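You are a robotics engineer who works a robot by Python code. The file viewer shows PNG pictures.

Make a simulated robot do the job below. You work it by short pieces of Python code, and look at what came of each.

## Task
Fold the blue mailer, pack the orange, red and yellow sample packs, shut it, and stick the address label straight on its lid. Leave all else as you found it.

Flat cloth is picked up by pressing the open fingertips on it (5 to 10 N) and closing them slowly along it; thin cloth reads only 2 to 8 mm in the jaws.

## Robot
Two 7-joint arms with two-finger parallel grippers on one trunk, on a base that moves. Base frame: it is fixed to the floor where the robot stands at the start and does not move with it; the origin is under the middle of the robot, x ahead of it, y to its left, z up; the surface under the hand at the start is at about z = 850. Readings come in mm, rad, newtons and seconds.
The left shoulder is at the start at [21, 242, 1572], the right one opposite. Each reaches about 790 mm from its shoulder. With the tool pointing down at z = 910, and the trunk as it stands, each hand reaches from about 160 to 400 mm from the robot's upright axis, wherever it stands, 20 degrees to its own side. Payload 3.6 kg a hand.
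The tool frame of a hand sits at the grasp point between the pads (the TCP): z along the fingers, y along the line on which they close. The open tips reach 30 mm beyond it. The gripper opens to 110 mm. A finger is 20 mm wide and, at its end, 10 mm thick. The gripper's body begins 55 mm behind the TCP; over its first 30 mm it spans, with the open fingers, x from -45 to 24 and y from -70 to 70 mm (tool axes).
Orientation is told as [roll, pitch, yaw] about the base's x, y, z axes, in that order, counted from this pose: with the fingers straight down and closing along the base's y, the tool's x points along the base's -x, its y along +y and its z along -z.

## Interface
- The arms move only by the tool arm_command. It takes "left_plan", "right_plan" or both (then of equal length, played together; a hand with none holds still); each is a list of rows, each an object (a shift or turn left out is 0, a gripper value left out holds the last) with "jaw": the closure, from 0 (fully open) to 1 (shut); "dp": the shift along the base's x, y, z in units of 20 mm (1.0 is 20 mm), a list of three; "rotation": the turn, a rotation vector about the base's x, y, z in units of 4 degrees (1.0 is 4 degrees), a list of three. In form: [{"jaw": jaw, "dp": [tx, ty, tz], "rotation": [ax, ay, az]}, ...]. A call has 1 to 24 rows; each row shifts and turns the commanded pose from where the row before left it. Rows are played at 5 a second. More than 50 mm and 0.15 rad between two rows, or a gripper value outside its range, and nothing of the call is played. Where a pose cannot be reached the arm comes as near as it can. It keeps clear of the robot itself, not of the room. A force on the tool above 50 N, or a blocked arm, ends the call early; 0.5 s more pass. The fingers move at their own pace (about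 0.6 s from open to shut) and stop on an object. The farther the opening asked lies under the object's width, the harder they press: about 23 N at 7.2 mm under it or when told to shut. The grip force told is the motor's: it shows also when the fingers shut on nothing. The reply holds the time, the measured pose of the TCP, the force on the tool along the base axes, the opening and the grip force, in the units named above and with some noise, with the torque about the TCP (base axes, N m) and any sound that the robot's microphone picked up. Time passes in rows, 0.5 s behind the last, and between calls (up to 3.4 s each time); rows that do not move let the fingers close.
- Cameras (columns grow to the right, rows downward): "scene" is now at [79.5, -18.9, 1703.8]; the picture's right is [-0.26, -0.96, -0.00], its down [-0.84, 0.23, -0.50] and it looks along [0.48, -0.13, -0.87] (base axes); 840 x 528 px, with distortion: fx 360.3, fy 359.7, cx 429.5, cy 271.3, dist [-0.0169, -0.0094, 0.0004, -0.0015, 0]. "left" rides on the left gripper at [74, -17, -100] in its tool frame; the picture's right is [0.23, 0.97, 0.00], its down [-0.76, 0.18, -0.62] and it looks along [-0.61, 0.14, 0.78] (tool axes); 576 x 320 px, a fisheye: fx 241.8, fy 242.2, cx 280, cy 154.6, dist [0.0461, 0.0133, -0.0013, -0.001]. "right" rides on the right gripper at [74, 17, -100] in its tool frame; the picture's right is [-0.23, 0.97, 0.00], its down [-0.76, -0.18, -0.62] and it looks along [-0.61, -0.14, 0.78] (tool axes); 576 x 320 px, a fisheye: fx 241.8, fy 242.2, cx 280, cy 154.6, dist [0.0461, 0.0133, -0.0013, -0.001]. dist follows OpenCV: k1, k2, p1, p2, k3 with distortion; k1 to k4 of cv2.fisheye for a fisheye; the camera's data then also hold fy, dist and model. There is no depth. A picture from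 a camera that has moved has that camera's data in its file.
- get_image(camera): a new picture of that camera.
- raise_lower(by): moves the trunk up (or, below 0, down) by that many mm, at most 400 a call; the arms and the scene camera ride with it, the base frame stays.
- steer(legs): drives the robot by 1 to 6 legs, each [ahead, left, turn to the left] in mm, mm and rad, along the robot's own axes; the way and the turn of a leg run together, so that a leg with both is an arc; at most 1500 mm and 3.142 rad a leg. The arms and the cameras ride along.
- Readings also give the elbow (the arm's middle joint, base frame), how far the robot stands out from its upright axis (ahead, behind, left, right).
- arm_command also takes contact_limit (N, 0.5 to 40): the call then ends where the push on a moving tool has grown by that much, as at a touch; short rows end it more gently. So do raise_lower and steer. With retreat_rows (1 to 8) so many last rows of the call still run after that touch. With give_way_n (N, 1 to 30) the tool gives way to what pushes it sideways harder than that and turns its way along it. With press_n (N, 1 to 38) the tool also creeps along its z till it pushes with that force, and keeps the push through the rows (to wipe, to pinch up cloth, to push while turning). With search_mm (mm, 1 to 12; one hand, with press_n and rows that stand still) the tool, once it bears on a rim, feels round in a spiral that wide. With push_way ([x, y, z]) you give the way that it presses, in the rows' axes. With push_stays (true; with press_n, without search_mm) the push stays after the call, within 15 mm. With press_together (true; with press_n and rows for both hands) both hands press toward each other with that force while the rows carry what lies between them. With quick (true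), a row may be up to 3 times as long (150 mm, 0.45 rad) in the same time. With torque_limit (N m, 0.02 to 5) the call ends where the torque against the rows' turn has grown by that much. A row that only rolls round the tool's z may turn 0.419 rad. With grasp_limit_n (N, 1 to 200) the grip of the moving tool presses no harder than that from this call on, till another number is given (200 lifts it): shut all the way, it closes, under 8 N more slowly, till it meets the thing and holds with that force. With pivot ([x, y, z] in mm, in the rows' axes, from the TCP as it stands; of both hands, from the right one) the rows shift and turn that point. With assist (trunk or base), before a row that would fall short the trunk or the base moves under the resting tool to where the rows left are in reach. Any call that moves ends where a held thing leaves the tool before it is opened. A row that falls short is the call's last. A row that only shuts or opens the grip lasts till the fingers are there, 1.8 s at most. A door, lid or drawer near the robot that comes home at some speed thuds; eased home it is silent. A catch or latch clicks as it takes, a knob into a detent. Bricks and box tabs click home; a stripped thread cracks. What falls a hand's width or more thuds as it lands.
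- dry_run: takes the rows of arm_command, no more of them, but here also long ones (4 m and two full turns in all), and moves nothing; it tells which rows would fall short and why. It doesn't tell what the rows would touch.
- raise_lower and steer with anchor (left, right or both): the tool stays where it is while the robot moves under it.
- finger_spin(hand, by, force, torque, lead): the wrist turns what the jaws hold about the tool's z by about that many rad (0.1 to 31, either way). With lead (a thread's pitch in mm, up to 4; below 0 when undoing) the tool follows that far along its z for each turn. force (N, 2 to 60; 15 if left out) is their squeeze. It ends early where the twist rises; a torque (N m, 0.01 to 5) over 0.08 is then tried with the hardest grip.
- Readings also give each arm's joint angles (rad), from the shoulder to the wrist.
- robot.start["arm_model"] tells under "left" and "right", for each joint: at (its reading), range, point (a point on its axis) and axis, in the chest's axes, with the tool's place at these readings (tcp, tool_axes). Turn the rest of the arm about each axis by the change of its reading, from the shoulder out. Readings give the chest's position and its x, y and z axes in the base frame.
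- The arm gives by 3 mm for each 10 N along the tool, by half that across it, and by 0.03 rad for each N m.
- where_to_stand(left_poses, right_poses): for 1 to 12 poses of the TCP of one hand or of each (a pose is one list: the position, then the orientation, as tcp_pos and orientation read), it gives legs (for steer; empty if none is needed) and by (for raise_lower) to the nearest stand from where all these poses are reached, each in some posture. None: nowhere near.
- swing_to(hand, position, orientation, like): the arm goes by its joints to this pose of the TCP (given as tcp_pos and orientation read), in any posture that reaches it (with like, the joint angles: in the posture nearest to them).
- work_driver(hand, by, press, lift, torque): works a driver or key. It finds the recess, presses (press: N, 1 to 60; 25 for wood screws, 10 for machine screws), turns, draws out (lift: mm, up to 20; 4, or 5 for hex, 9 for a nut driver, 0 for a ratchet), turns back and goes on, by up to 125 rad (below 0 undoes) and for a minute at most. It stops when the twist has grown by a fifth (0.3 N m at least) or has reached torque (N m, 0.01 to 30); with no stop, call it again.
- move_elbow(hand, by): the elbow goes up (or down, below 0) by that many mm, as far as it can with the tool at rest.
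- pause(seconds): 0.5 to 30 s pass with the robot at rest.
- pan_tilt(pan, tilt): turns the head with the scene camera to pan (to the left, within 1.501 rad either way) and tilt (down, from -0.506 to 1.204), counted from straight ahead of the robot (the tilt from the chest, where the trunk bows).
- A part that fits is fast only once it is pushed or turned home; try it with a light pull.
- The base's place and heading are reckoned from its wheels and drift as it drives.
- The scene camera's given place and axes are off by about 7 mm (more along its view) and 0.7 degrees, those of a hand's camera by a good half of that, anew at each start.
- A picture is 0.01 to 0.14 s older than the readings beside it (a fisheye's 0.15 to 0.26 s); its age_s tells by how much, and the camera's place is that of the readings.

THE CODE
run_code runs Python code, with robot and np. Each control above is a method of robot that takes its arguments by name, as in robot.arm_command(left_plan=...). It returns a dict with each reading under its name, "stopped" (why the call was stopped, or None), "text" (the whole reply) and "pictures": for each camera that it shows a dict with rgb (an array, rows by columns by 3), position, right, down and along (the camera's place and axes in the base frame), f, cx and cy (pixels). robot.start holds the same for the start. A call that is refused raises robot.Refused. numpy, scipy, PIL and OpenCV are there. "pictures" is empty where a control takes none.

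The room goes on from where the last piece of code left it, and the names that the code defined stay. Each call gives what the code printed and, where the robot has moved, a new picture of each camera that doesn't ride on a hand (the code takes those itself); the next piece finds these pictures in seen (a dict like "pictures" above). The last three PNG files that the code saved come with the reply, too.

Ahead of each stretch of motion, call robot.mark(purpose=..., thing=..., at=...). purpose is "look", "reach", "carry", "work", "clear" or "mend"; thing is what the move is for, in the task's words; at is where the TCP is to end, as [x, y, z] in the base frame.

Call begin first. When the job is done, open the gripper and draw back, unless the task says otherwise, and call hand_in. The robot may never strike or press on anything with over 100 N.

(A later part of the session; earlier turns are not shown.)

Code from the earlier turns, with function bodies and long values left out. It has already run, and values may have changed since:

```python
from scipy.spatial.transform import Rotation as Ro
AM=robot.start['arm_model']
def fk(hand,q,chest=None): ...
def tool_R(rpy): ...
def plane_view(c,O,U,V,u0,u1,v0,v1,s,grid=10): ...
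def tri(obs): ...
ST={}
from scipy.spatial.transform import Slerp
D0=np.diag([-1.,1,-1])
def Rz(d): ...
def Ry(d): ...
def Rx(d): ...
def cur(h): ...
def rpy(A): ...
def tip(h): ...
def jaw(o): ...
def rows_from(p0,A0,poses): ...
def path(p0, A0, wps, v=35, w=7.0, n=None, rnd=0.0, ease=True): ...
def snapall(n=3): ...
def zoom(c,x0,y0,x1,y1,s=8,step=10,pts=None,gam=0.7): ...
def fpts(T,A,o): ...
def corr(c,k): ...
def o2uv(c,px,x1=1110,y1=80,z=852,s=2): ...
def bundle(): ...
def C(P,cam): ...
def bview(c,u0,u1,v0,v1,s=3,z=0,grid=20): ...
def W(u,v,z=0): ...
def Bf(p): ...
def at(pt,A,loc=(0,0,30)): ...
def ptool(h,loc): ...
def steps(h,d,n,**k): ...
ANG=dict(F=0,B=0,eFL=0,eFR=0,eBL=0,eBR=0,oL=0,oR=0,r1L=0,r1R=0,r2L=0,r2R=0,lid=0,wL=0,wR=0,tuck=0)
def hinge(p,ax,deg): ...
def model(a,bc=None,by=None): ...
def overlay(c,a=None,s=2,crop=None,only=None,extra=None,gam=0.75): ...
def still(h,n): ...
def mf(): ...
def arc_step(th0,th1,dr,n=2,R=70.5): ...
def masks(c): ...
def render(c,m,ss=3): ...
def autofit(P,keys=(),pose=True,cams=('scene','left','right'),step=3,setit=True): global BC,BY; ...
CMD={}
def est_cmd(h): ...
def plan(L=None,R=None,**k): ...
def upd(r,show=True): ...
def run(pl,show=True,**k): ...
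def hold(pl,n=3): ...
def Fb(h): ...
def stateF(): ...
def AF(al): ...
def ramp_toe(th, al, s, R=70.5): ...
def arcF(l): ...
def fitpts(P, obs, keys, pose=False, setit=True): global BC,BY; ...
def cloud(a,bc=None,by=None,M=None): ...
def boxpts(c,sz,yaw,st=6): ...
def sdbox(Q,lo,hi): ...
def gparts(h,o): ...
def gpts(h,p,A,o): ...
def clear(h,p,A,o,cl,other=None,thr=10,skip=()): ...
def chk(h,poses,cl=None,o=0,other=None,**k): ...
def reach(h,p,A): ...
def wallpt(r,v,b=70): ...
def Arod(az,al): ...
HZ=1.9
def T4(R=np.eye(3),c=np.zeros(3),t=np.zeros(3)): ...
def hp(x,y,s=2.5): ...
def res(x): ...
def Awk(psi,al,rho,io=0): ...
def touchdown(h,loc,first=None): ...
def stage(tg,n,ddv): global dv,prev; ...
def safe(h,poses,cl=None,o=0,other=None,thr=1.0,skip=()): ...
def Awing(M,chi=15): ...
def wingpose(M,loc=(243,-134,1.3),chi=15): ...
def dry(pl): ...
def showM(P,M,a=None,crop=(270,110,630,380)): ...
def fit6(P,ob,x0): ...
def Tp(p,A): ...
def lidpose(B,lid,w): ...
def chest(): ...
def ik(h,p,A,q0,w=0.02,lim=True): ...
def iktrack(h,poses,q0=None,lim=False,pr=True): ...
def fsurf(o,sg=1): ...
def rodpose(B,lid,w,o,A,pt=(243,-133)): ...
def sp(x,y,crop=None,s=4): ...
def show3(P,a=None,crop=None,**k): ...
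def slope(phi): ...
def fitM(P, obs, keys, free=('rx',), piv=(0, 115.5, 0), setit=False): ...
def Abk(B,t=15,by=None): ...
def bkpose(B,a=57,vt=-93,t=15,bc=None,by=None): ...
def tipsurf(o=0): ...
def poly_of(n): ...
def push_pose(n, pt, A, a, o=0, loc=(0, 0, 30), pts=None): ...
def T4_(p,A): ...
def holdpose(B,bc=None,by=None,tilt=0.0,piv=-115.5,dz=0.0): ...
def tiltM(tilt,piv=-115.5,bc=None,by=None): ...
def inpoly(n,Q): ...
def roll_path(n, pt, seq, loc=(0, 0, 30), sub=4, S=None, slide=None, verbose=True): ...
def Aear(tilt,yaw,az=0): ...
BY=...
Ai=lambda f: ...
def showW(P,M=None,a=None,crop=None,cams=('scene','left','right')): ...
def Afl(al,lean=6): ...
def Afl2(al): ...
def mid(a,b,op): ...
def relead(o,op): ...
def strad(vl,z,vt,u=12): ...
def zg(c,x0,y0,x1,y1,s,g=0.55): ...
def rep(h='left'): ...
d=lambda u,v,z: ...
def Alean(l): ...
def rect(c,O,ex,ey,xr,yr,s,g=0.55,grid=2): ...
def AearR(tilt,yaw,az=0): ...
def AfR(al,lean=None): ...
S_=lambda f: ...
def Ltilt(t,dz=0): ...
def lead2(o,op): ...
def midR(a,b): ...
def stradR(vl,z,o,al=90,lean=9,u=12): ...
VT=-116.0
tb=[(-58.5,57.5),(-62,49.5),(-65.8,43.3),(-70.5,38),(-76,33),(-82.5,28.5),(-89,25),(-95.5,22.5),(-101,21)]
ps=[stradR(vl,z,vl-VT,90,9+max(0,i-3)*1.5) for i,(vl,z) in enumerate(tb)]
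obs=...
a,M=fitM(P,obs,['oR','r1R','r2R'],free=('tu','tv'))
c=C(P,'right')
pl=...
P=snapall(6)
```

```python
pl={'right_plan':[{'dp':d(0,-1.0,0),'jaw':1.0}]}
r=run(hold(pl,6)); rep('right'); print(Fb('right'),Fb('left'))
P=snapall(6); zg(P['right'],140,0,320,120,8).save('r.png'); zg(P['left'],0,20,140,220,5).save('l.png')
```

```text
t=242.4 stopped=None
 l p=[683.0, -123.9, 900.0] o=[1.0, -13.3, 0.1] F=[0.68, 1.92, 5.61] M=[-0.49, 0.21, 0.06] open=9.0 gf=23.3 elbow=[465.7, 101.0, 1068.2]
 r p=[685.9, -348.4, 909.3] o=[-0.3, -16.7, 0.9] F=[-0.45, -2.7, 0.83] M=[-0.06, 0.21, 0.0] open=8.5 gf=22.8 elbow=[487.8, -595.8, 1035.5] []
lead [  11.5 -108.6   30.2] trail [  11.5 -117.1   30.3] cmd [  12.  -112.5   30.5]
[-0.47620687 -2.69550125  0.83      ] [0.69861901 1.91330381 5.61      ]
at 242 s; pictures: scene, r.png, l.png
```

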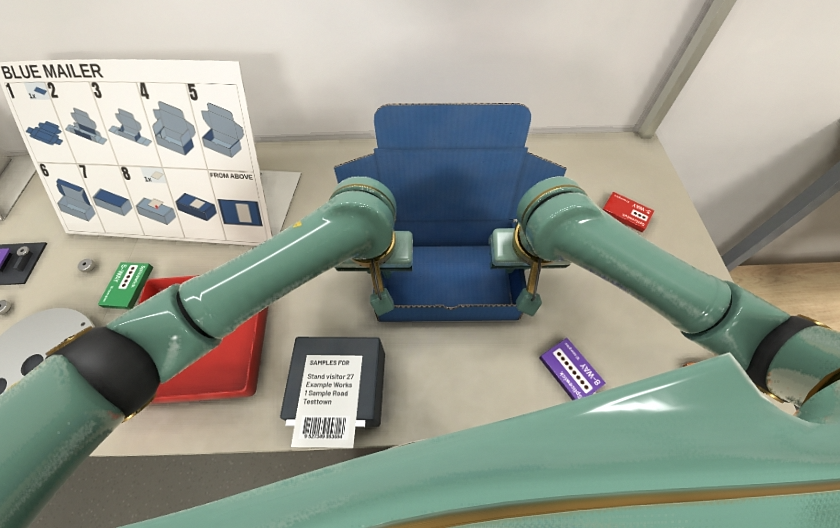

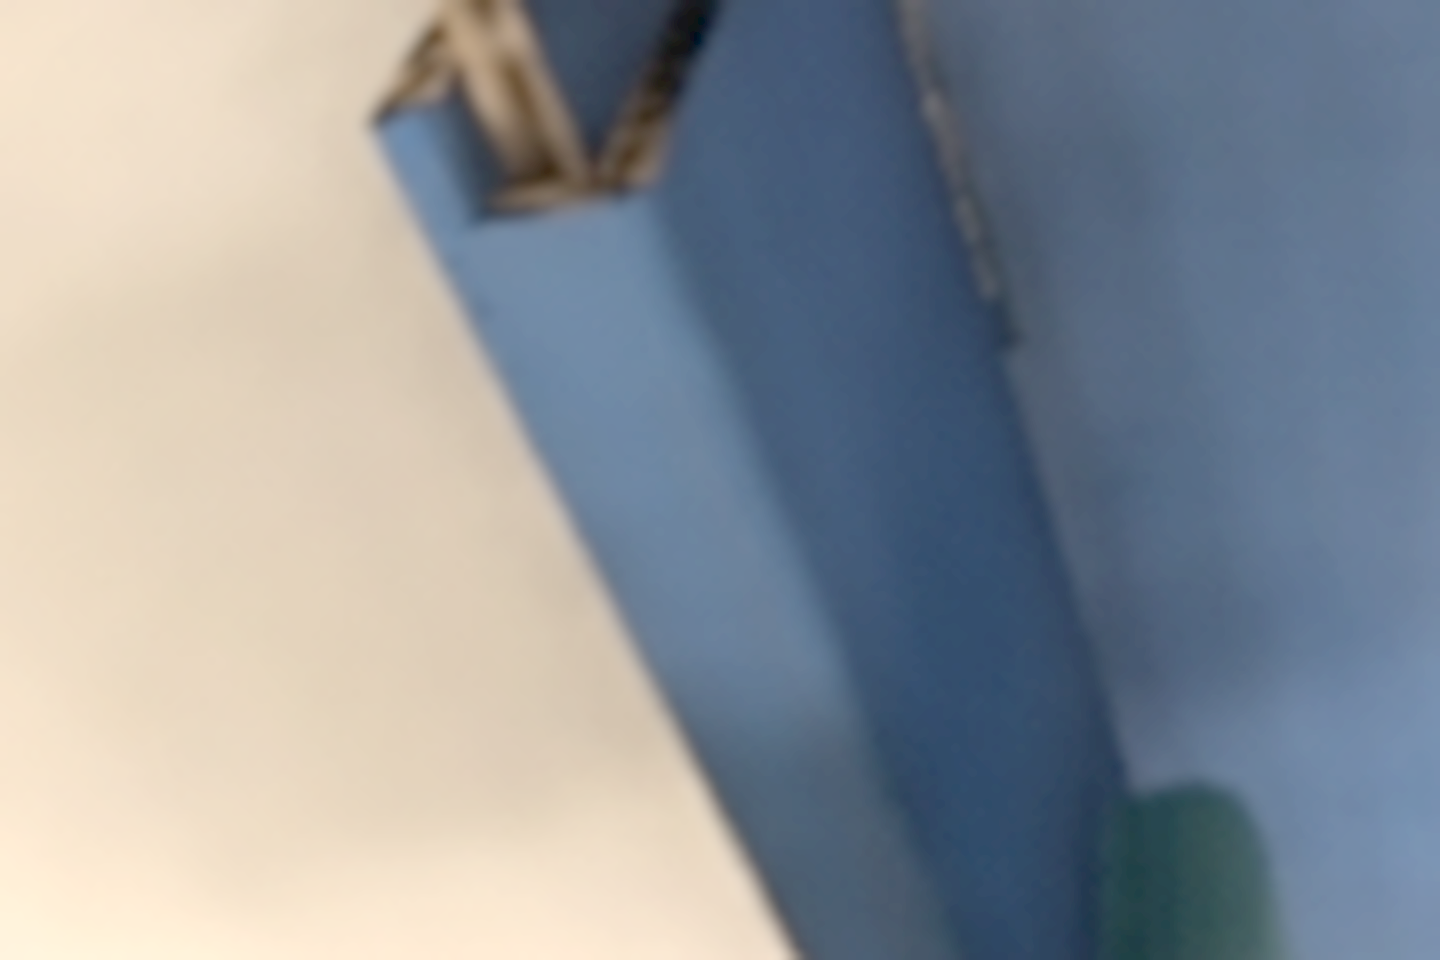

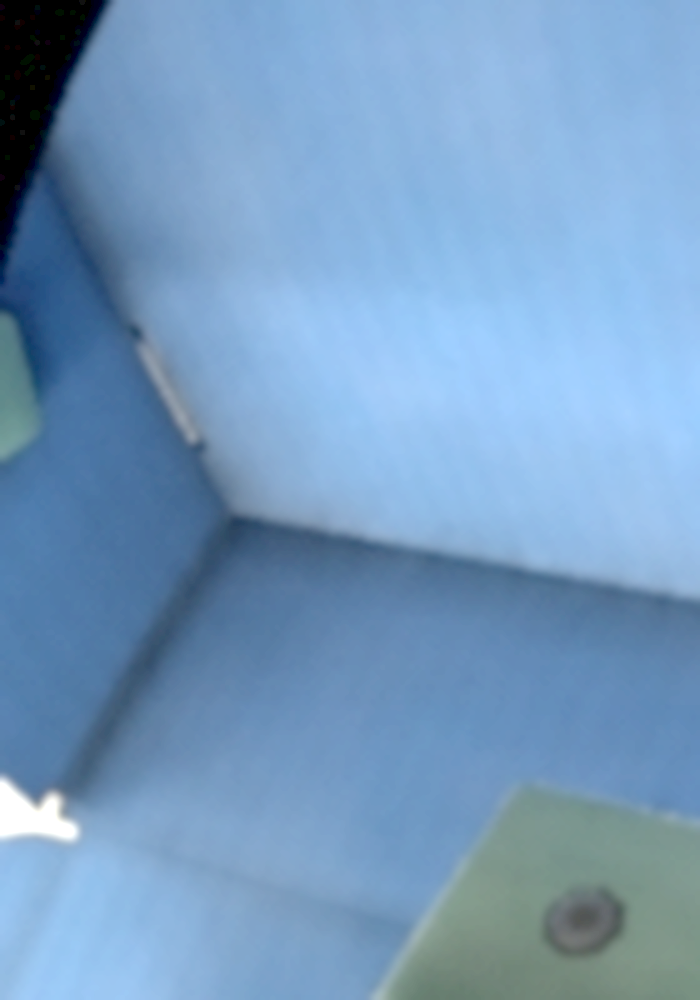

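```python
A32=Alean(32); LCO=(10,0,30)
pf=at(W(20,-112.8,10),A32,LCO); print(clear('right',pf,A32,9,cloud(dict(ANG,r1R=90,r2R=90)),thr=10,other=('left',*cur('left'),9)))
ps=path(*CMD['right'],[(pf,A32,None)],v=12,w=4)
pl={'right_plan':[{'jaw':1.0}]+rows_from(*CMD['right'],ps)}
if dry(pl):
    robot.mark(purpose='work',thing='blue mailer right inner wall (press tabs into slots)',at=pf.tolist())
    r=run(pl,grasp_limit_n=5); rep('right'); print(Bf(ptool('right',LCO)),Bf(ptool('right',(24,0,-55))))
    if not r['bad']:
        r=run({'right_plan':[{} for i in range(7)]},press_n=32,push_way=[0,0,-1]); rep('right'); print(Bf(ptool('right',LCO)),Bf(ptool('right',(24,0,-55))),ST['right_contact_force'])
    P=snapall(6); zg(P['right'],140,40,340,180,7).save('r.png'); zg(P['left'],0,20,140,220,5).save('l.png')
```

```text
['f+/base 9', 'f-/base 9', 't+/eFR 4', 't-/eFR 5', 'body/eFR 4', 'f+/eBR 4', 'f-/eBR 5', 't+/eBR 4', 't-/eBR 5', 'f+/oR 8', 'f-/oR 1', 't+/oR 8', 't-/oR 1', 'body/oR 2', 't+/rR 1', 't-/rR 2', 'body/rR 1', 'f+/iR 1', 'f-/iR 8', 't+/iR 1', 't-/iR 8', 'body/iR 1']
6 rows: every row is in reach
t=244.1 stopped=None
 l p=[683.2, -124.5, 900.3] o=[1.0, -13.3, 0.2] F=[1.1, 2.5, 4.7] M=[-0.53, 0.06, 0.14] open=9.0 gf=22.7 elbow=[462.7, 105.0, 1068.5]
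 r p=[695.3, -347.1, 894.0] o=[-0.3, -31.9, 1.2] F=[-0.3, -0.6, 5.9] M=[0.04, 0.04, 0.05] open=9.7 gf=4.8 elbow=[468.2, -605.7, 1036.4] ['heard: click, click']
lead [  28.1 -106.6   18.2] trail [  28.2 -116.3   18.3] cmd [  28.5 -112.8   15.3]
[  19.65682922 -111.5696572    12.94855222] [ -37.16218895 -111.78590344   77.69847432]
t=245.7 stopped=None
 l p=[682.9, -124.5, 900.3] o=[1.0, -13.3, 0.2] F=[2.66, 1.64, 4.99] M=[-0.53, 0.2, 0.17] open=9.0 gf=23.3 elbow=[462.7, 105.0, 1068.5]
 r p=[694.6, -346.7, 885.4] o=[-0.2, -30.6, 0.7] F=[-0.7, -2.33, 23.6] M=[-0.04, 1.25, 0.06] open=9.7 gf=4.5 elbow=[467.8, -604.8, 1035.0] []
lead [  26.9 -106.3    9.3] trail [  26.9 -116.     9.3] cmd [  29.9 -110.5    1.8]
[  18.25078112 -111.19417851    4.18706022] [ -37.06392776 -111.03592764   70.22688108] [-0.4, -4.5, 30.9]
at 246 s; pictures: scene, r.png, l.png
```

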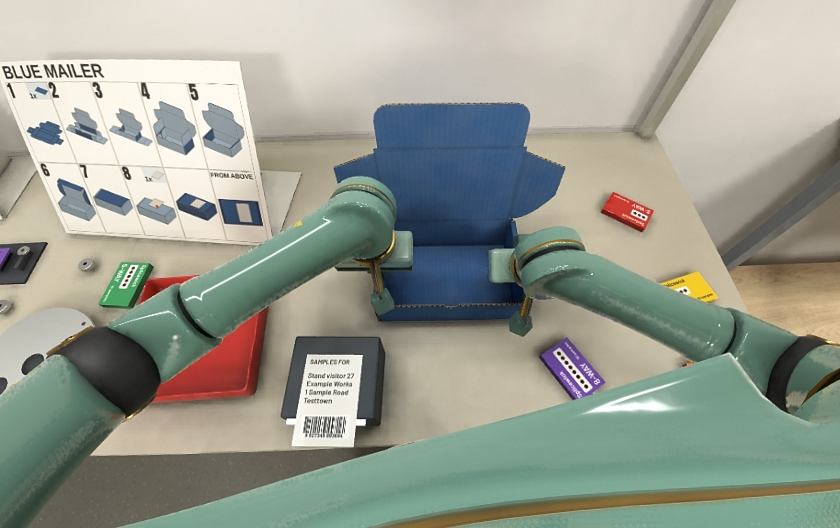

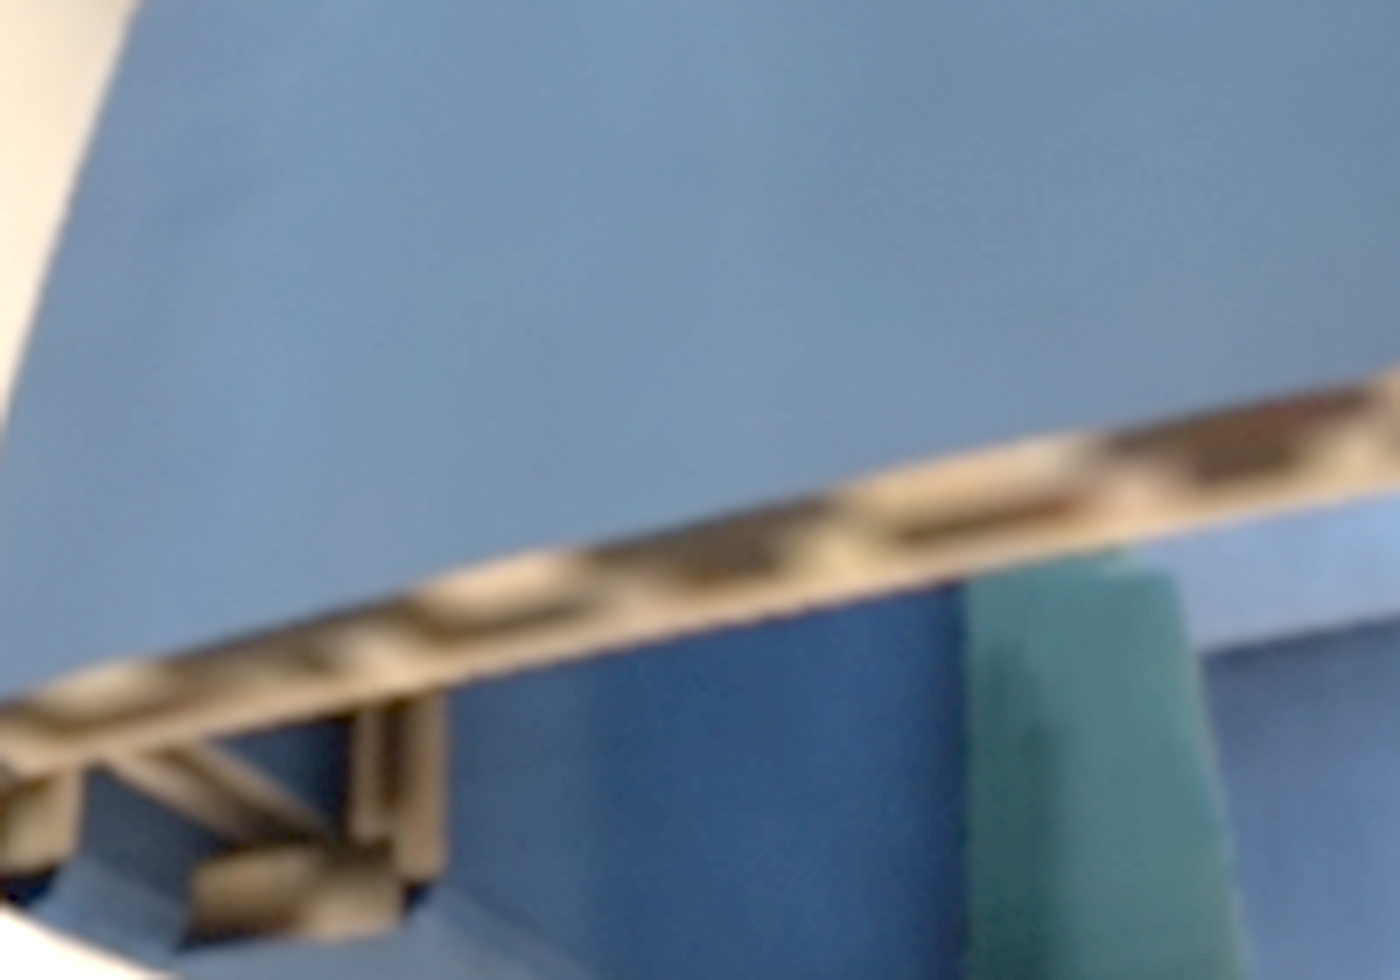

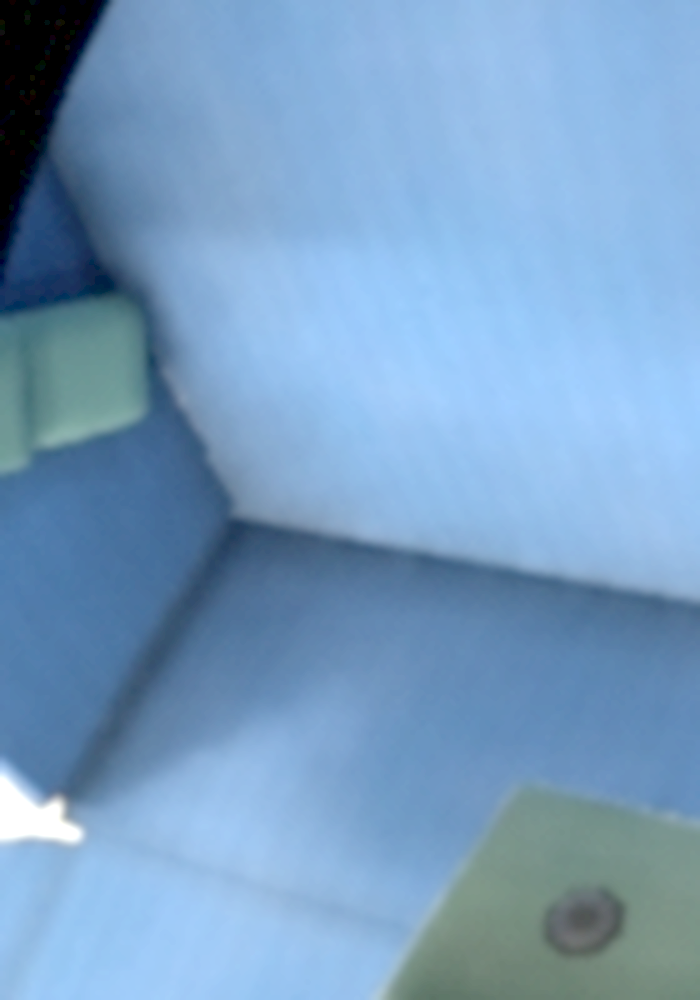

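```python
print(np.round(AM['left']['range'],2).tolist()); print(np.round(AM['right']['range'],2).tolist())
print({k:v for k,v in ST.items() if 'chest' in k or 'trunk' in k or 'robot' in k or 'stands' in k or 'allow' in k})
print({k:v for k,v in robot.start.items() if 'chest' in k or 'trunk' in k})
ANG.update(oR=90,r1R=90,r2R=90,eFR=90,eBR=90,r1L=90,r2L=90)
def panel_pinch(n,pt,zdir,camsign,a):
    # fingertips at flat point pt of panel n, fingers along zdir (flat coords), closing across the board; camera to camsign*(normal x zdir)
    aa=dict(ANG); aa.update(a); model(aa); M=model.TM[n]
    z=np.array([zdir[0],zdir[1],0.]); z/=np.linalg.norm(z); x=camsign*np.cross([0,0,1.],z); y=np.cross(z,x)
    A=M[:3,:3]@np.c_[x,y,z]; return at((M@[pt[0],pt[1],1.35,1])[:3],A),A,aa
def wpinch(h,th,lid,beta=20,camin=True,s=106,w=46):
    sg=1 if h=='left' else -1; b=np.radians(beta)
    return panel_pinch('w'+h[0].upper(),(144.5+s,sg*(105+w)),(-np.cos(b),-sg*np.sin(b)),sg*(1 if camin else -1),{'wL':th,'wR':th,'lid':lid,'tuck':53})
for camin in(True,False):
  for h in('left','right'):
    ps=[wpinch(h,th,lid,camin=camin) for th,lid in[(0,-2),(30,-2),(60,-2),(95,0),(95,25),(92,48)]]
    print(h,'camin',camin,'cam dir',ps[0][1][:,0].round(2))
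    A0=cur(h)[1]; pre=[(p-[0,0,100],A) for p,A,_ in path(*cur(h),[(ps[0][0],ps[0][1],None)],w=20,v=100)]
    q=iktrack(h,pre,pr=False)[-1]
    iktrack(h,[(p-[0,0,100],A) for p,A,_ in ps],q0=q)
```

```text
[[-1.15, 2.97], [-0.4, 2.57], [-2.57, 2.57], [0.03, 2.51], [-2.86, 2.86], [-2.86, 2.86], [-3.0, 3.0]]
[[-1.15, 2.97], [-0.4, 2.57], [-2.57, 2.57], [0.03, 2.51], [-2.86, 2.86], [-2.86, 2.86], [-3.0, 3.0]]
{'trunk travel left (down, up)': [-399.0, 365.0], 'robot x, y, heading': [266.4, -214.9, 0.256], 'stands out': [459.0, 327.0, 323.0, 501.0], 'chest position': [291.9, -210.1, 1285.6], 'chest axes': [[0.9643, 0.2549, -0.0723], [-0.2556, 0.9668, -0.0006], [0.0697, 0.0191, 0.9974]], "left joints allow a turn about the tool's z of": [4.712, -1.745], "right joints allow a turn about the tool's z of": [2.094, -5.76]}
{'trunk travel left (down, up)': [-685.0, 78.0], 'chest position': [0.8, -0.1, 1571.4], 'chest axes': [[1.0, 0.0, -0.0019], [0.0, 1.0, 0.0002], [0.0019, -0.0002, 1.0]]}
left camin True cam dir [ 0.04 -0.94  0.34]
[ 1.05  0.04 -0.89  0.97  1.72 -1.96  2.67] 0.0 0.0 [ 513.   88. 1126.]
[ 0.92  0.17 -0.91  1.38  1.55 -1.9   3.35] 0.0 0.0 [ 479.  119. 1091.]
[ 0.84  0.15 -0.96  1.57  1.35 -1.98  4.04] 0.0 0.0 [ 465.  110. 1072.]
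[ 0.75 -0.02 -0.96  1.59  1.13 -2.24  4.8 ] 0.0 0.0 [ 458.   52. 1052.]
[ 0.63  0.23 -1.32  1.91  0.51 -1.84  4.93] 0.0 0.0 [ 403.  114. 1025.]
[ 0.61  0.32 -1.68  1.8  -0.16 -1.61  5.26] 0.0 0.0 [ 380.  137. 1021.]
right camin True cam dir [0.02 0.94 0.34]
[ 0.5   0.74 -0.35  1.68  1.88 -2.08  2.95] 0.0 0.0 [ 544. -604. 1081.]
[ 0.33  0.77 -0.3   1.95  1.66 -1.96  3.52] 0.0 0.0 [ 510. -622. 1071.]
[ 0.3   0.72 -0.37  2.12  1.46 -2.07  4.22] 0.0 0.0 [ 502. -609. 1056.]
[ 0.36  0.53 -0.51  2.16  1.36 -2.47  5.12] 0.0 0.1 [ 509. -553. 1027.]
[ 0.22  0.75 -0.96  2.34  0.46 -1.97  5.21] 0.0 0.1 [ 472. -615. 1045.]
[ 0.18  0.75 -1.34  2.1  -0.28 -1.84  5.51] 0.0 0.0 [ 454. -617. 1040.]
left camin False cam dir [-0.04  0.94 -0.34]
[ 1.14  0.1  -1.09  0.97  1.84 -1.82 -0.5 ] 0.0 0.0 [ 519.  105. 1144.]
[ 1.05  0.24 -1.14  1.38  1.64 -1.71  0.2 ] 0.0 0.0 [ 491.  144. 1122.]
[ 1.01  0.24 -1.19  1.57  1.44 -1.78  0.94] 0.0 0.0 [ 485.  140. 1110.]
[ 0.99  0.1  -1.25  1.59  1.31 -2.03  1.79] 0.0 0.0 [ 494.   96. 1101.]
[ 0.84  0.26 -1.53  1.91  0.64 -1.84  2.01] 0.0 0.0 [ 444.  134. 1063.]
[ 0.78  0.29 -1.88  1.8  -0.01 -1.74  2.32] 0.0 0.0 [ 420.  138. 1045.]
right camin False cam dir [-0.02 -0.94 -0.34]
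[ 0.77  1.   -0.87  1.68  1.94 -1.63 -0.33] 0.0 0.0 [ 568. -646. 1153.]
[ 0.67  1.09 -0.86  1.95  1.66 -1.47  0.34] 0.0 0.0 [ 545. -668. 1160.]
[ 0.66  1.04 -0.9   2.12  1.43 -1.63  1.14] 0.0 0.0 [ 548. -658. 1146.]
[ 0.74  0.84 -1.03  2.16  1.4  -2.06  2.11] 0.0 0.1 [ 575. -608. 1117.]
[ 0.53  0.85 -1.31  2.34  0.59 -2.02  2.35] 0.0 0.0 [ 531. -621. 1085.]
[ 0.44  0.77 -1.64  2.1  -0.07 -2.05  2.61] 0.0 0.0 [ 506. -607. 1056.]
at 246 s; pictures: none, as the robot has not moved
```

```python
est_cmd('right')
pLc,ALc=CMD['left']; pRc,ARc=CMD['right']; pRm,ARm=cur('right')
pw,Aw,aa=wpinch('left',0,-2,camin=False)
pwait=pw-Aw[:,2]*35+[-95,0,-110]
slL=Slerp([0,1],Ro.from_matrix([ALc,Aw])); SLl=lambda f: slL([f])[0].as_matrix()
A13=Alean(13)
wL_=[(at(W(10,112.5,55),A13),A13,None),(at(W(8,114,92),SLl(0.08)),SLl(0.08),None),(pwait,Aw,24)]
Aor=Rz(6)@D0
A22=Alean(22); A12=Alean(12)
wR_=[(at(W(22,-111.5,50),A22),A22,None),(at(W(8,-114,98),A12),A12,None),(at(W(-70,-240,112),Alean(5)),Alean(5),108),(at([509,-643,925],Aor),Aor,108)]
psL=path(pLc,A13,wL_,v=30,w=8,rnd=12); psR=path(pRm,ARm,wR_,v=36,w=8,rnd=12)
n=max(len(psL),len(psR)); psL=path(pLc,A13,wL_,v=30,w=8,rnd=12,n=n); psR=path(pRm,ARm,wR_,v=36,w=8,rnd=12,n=n)
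psL=[(cur('left')[0],cur('left')[1],26),(cur('left')[0]+[0,0,2],cur('left')[1],26)]+psL
psR=[(pRm+[0,0,1],ARm,26),(pRm+[0,0,4],ARm,26)]+psR
cl=cloud(ANG)
print(safe('left',psL,cl,o=26,thr=5),safe('right',psR[2:],cl,o=26,thr=5))
plX={'left_plan':rows_from(pLc,ALc,psL),'right_plan':rows_from(pRc,ARc,psR)}
dry(plX); iktrack('right',psR[4::4]+[psR[-1]]); print(Bf(pwait+Aw@[0,0,30]))
```

```text
True True
17 rows: every row is in reach
[ 0.5   0.81 -0.76  2.25  1.45 -2.21  2.  ] 0.0 0.1 [ 538. -614. 1085.]
[ 0.3   1.28 -0.59  2.45  1.61 -1.86  1.84] 0.0 0.0 [ 494. -711. 1189.]
[ 0.36  1.88 -1.06  2.5   1.32 -1.01  1.4 ] 0.0 0.1 [ 444. -735. 1358.]
[ 0.31  2.08 -1.39  2.36  1.16 -0.54  0.98] 0.0 0.0 [ 422. -722. 1410.]
[ 0.31  2.08 -1.39  2.36  1.16 -0.53  0.98] 0.0 0.0 [ 422. -722. 1410.]
[ -4.65293058 163.89354579 100.61617277]
at 246 s; pictures: scene
```

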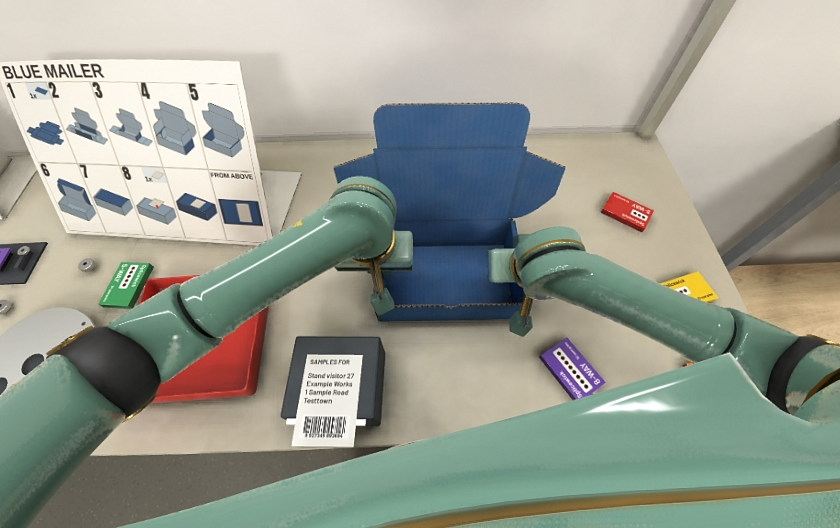

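```python
robot.mark(purpose='clear',thing='blue mailer side walls',at=(cur('right')[0]+[0,0,90]).tolist())
pl={'left_plan':rows_from(pLc,ALc,[(cur('left')[0],A13,26),(cur('left')[0]+[0,0,1],A13,26),(cur('left')[0]+[0,0,1],A13,26)]),
    'right_plan':rows_from(pRc,ARc,[(pRm+[0,0,1],ARm,26),(pRm+[0,0,4],ARm,26),(pRm+[0,0,4],ARm,26)])}
r=run(pl,grasp_limit_n=200)
if not r['bad'] and ST['left_opening']>20 and ST['right_opening']>20:
    upd(robot.raise_lower(by=90)); est_cmd('left'); est_cmd('right')
    print(ST['chest position'],Bf(ptool('left',(0,0,30))),Bf(ptool('right',(0,0,30))))
    P=snapall(4); showW(P)
```

```text
t=246.5 stopped=None
 l p=[683.9, -124.1, 901.1] o=[0.2, -12.8, 0.7] F=[-0.3, -0.5, -0.2] M=[0.03, 0.04, -0.02] open=26.1 gf=0.0 elbow=[462.8, 103.3, 1070.6]
 r p=[691.7, -349.0, 888.4] o=[-0.1, -29.7, 0.7] F=[0.8, 0.1, 1.5] M=[-0.02, 0.08, -0.03] open=25.7 gf=0.1 elbow=[465.0, -605.8, 1036.7] []
t=248.2 stopped=None
 l p=[682.9, -122.4, 989.7] o=[0.3, -12.7, 0.7] F=[-0.1, -0.3, 0.1] M=[-0.01, -0.02, 0.0] open=26.1 gf=0.0 elbow=[438.1, 81.7, 1142.0]
 r p=[693.4, -349.6, 976.1] o=[-0.2, -29.9, 0.9] F=[0.5, 0.0, 0.5] M=[-0.03, 0.01, 0.0] open=25.7 gf=0.0 elbow=[374.8, -521.5, 1071.0] []
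[278.4, -214.0, 1375.9] [  8.64405766 113.4720347  110.13000392] [  25.31954465 -114.02520628   99.7954975 ]
at 248 s; pictures: scene, s.png, l.png, r.png
```

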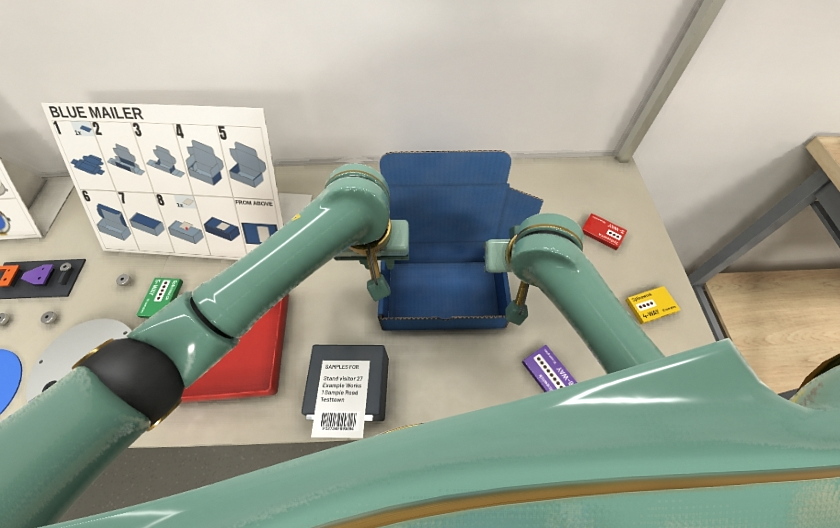

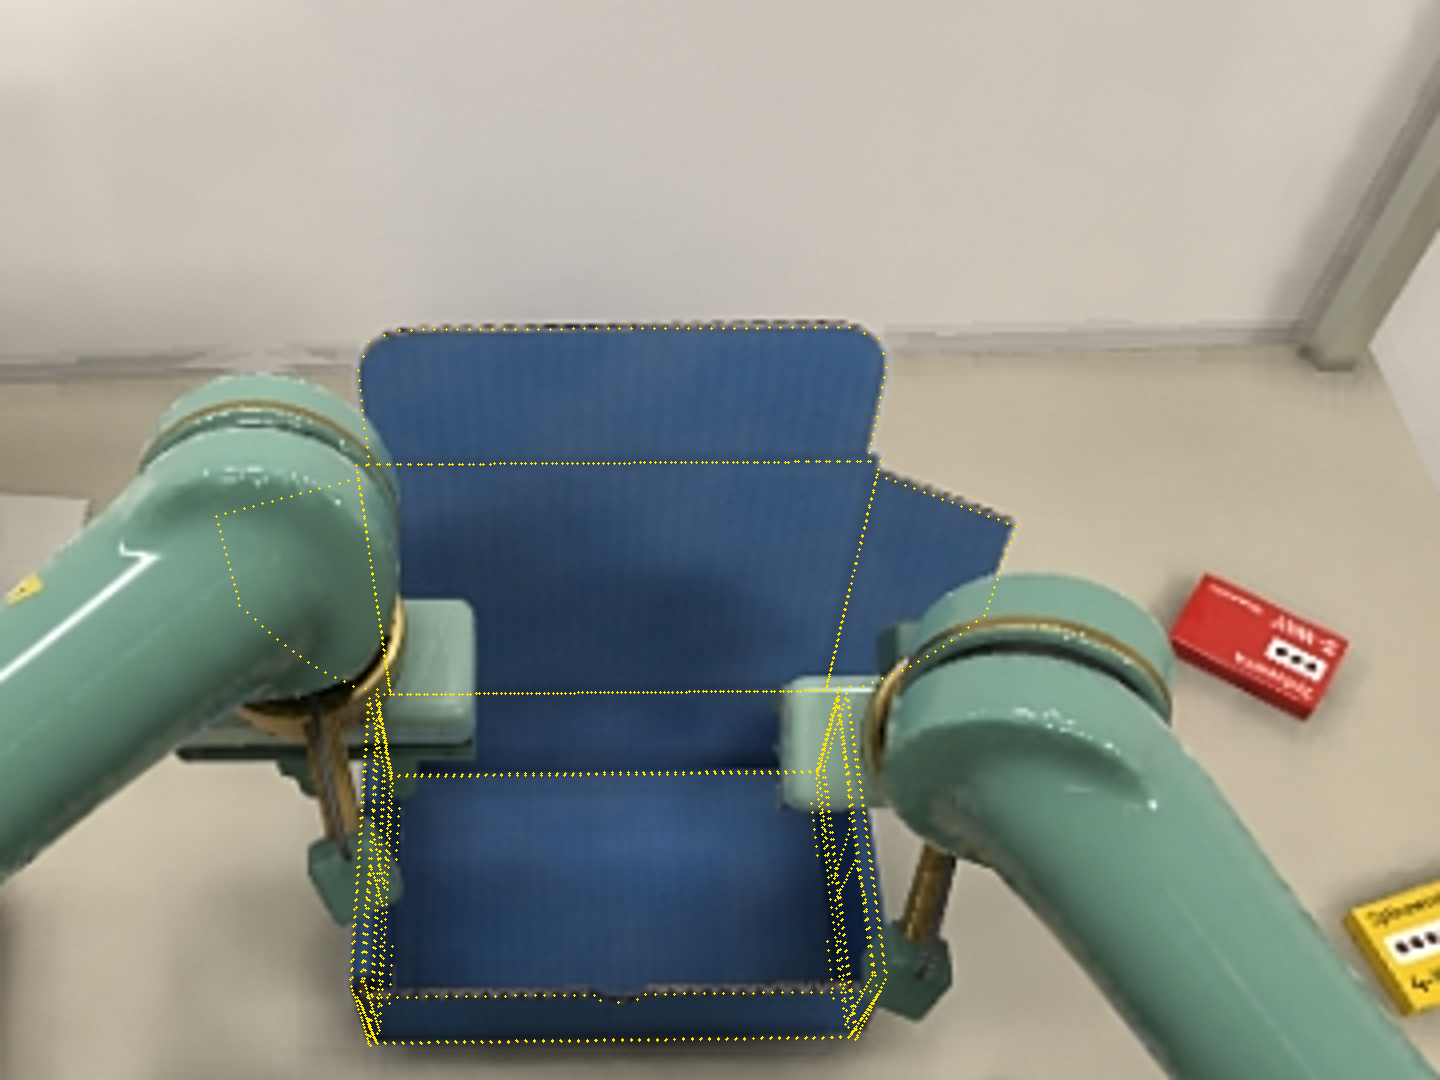

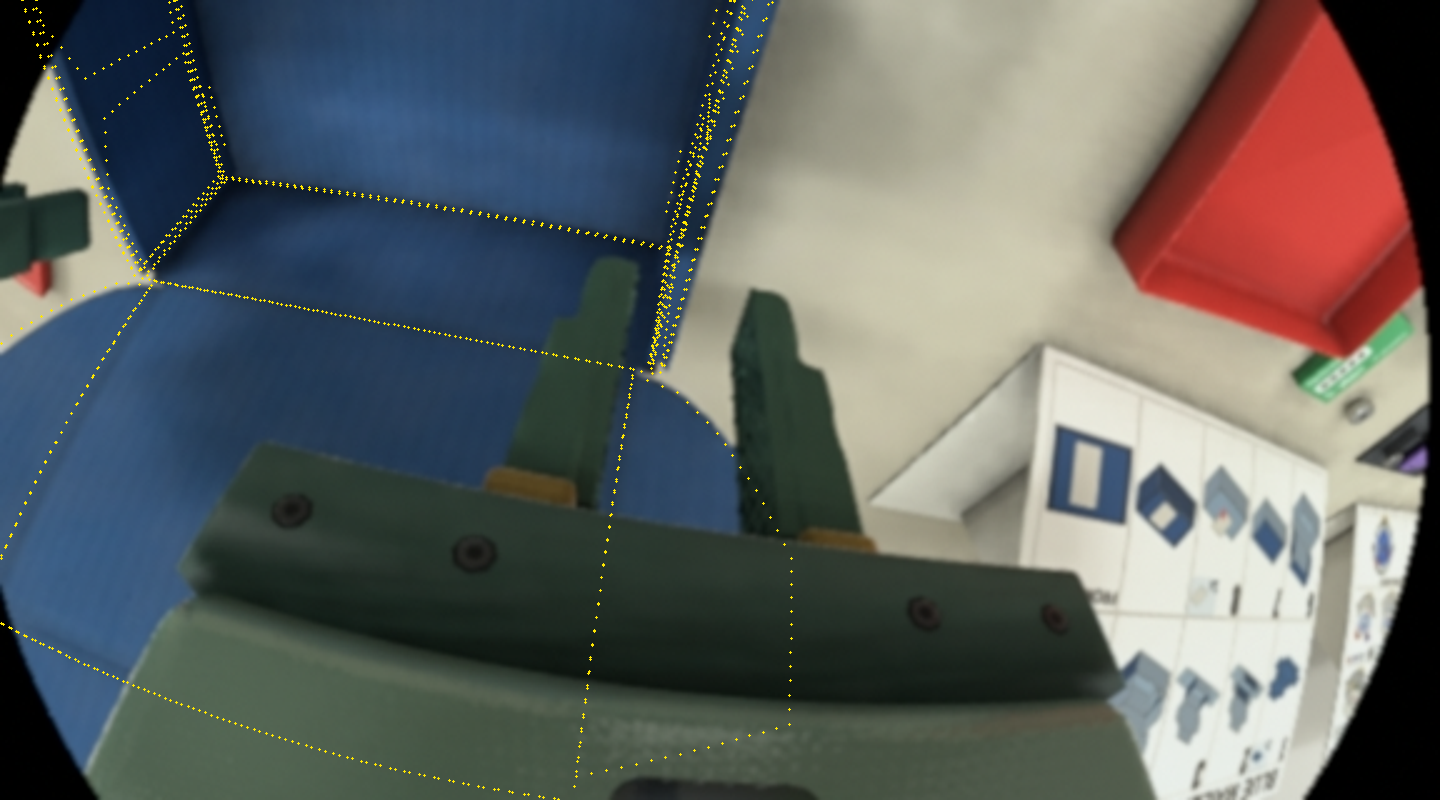

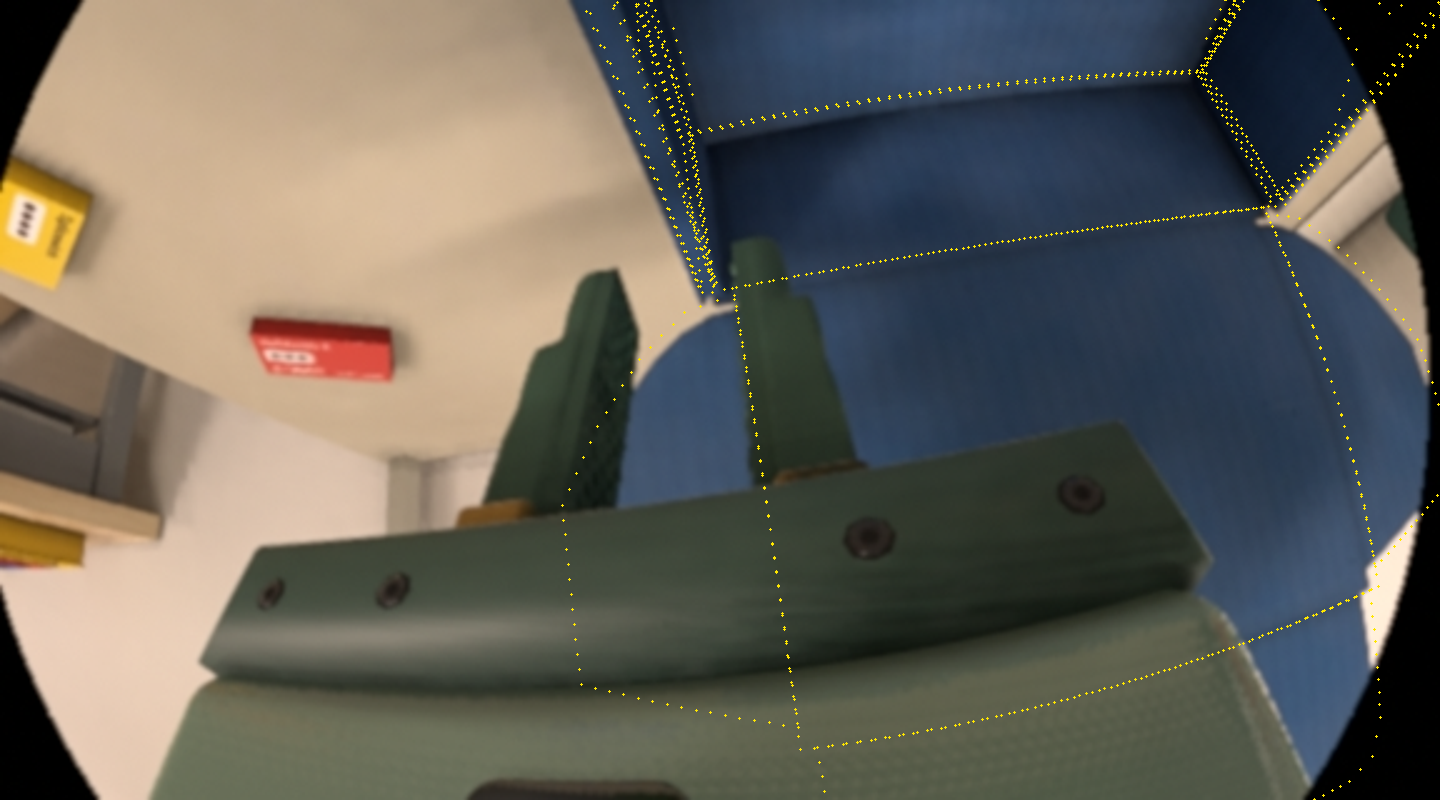

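```python
P=snapall(8); c=C(P,'scene')
rect(c,np.array([0,0,868.]),np.array([0,-1.,0]),np.array([1.,0,0]),(520,720),(580,900),3.5,g=0.9,grid=20).save('s.png')
```

```text
at 248 s; pictures: s.png
```

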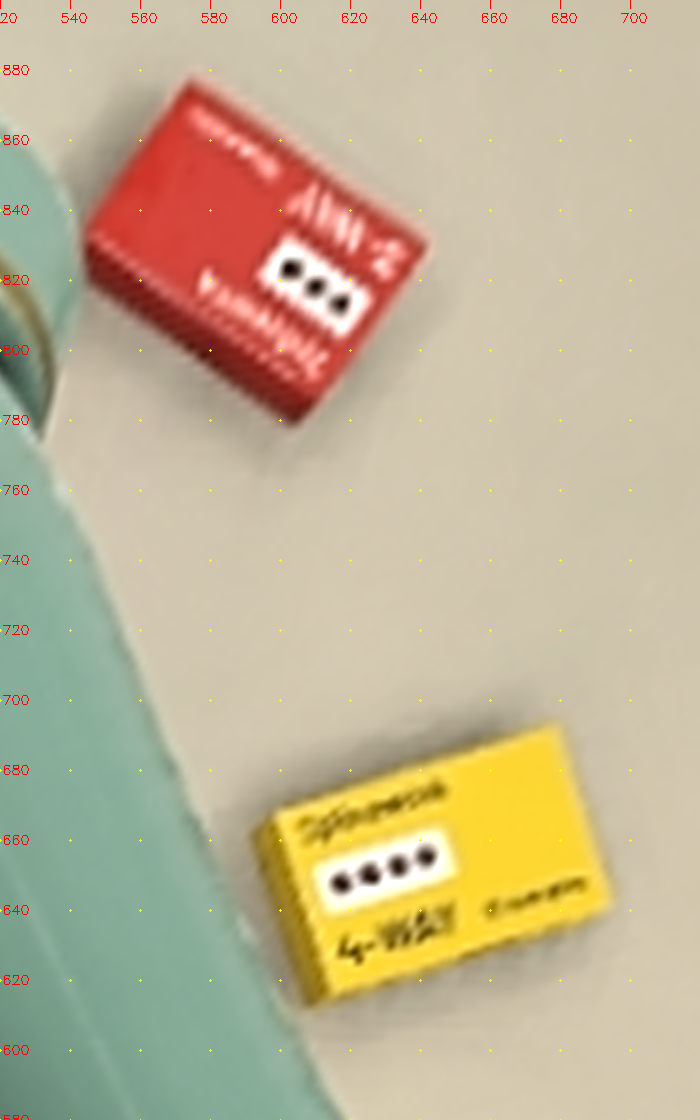

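```python
pw,Aw,aa=wpinch('left',0,ANG['lid'],camin=False)
ppre=pw-Aw[:,2]*36
pLc,ALc=CMD['left']; pRc,ARc=CMD['right']
slL=Slerp([0,1],Ro.from_matrix([ALc,Aw])); SLl=lambda f: slL([f])[0].as_matrix()
wL_=[(at(W(40,160,205),SLl(0.7)),SLl(0.7),26),(ppre,Aw,26)]
Aor=Rz(6)@D0
slR=Slerp([0,1],Ro.from_matrix([ARc,Aor])); SRl=lambda f: slR([f])[0].as_matrix()
wR_=[(at(W(0,-190,100),SRl(0.5)),SRl(0.5),108),(at([600,-580,935],SRl(0.9)),SRl(0.9),108),(at([509,-643,915],Aor),Aor,108)]
n=14
psL=path(pLc,ALc,wL_,v=30,w=7,rnd=15,n=n); psR=path(pRc,ARc,wR_,v=36,w=7,rnd=30,n=n)
cl=cloud(ANG)
ok=safe('left',psL,cl,o=26,thr=8)&safe('right',psR,cl,o=26,thr=8)
plX={'left_plan':rows_from(pLc,ALc,psL),'right_plan':rows_from(pRc,ARc,psR)}
print(max(np.linalg.norm(r_['rotation'])*4 for r_ in plX['left_plan']),max(np.linalg.norm(r_['dp'])*20 for r_ in plX['right_plan']),[round(reach('right',p,A)) for p,A,_ in psR],reach('left',pw,Aw))
ok&=dry(plX); print(ok)
```

```text
6.88906581453152 27.6852472010788 [344, 341, 341, 339, 336, 335, 336, 339, 343, 345, 344, 344, 345, 347] 568.7337314587321
14 rows: every row is in reach
True
at 248 s; pictures: scene
```

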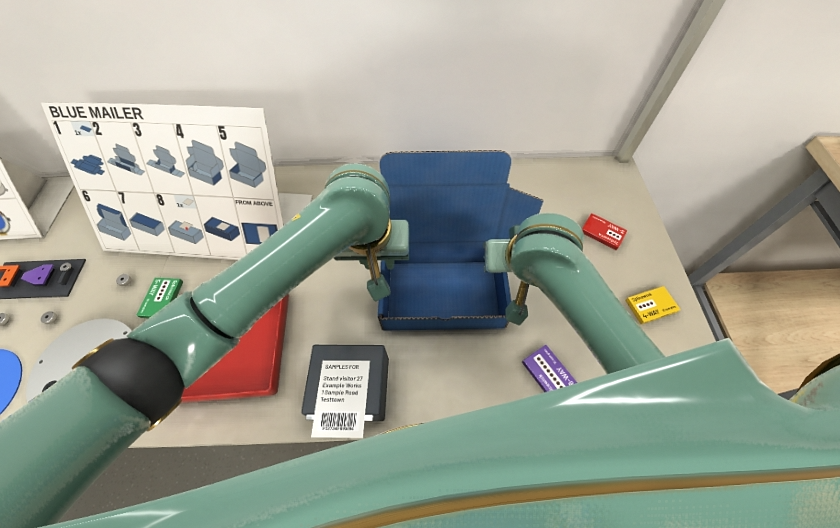

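```python
robot.mark(purpose='reach',thing='orange sample pack',at=[509,-643,882])
r=run(hold(plX,1))
P=snapall(4); c=C(P,'right')
rect(c,np.array([0,0,868.]),np.array([0,-1.,0]),np.array([1.,0,0]),(570,720),(450,570),7,g=0.9,grid=10).save('r.png'); showW(P,cams=('left',))
```

```text
t=251.4 stopped=None
 l p=[772.0, -61.9, 1091.4] o=[-5.4, -19.8, -88.1] F=[0.0, 0.0, -0.5] M=[0.03, 0.0, -0.02] open=26.1 gf=0.1 elbow=[512.7, 89.4, 1245.6]
 r p=[509.1, -641.6, 945.0] o=[0.2, -0.1, 6.0] F=[-0.7, -0.2, 1.1] M=[0.03, 0.0, 0.03] open=107.8 gf=0.0 elbow=[221.1, -622.0, 1154.2] []
at 251 s; pictures: scene, r.png, l.png
```

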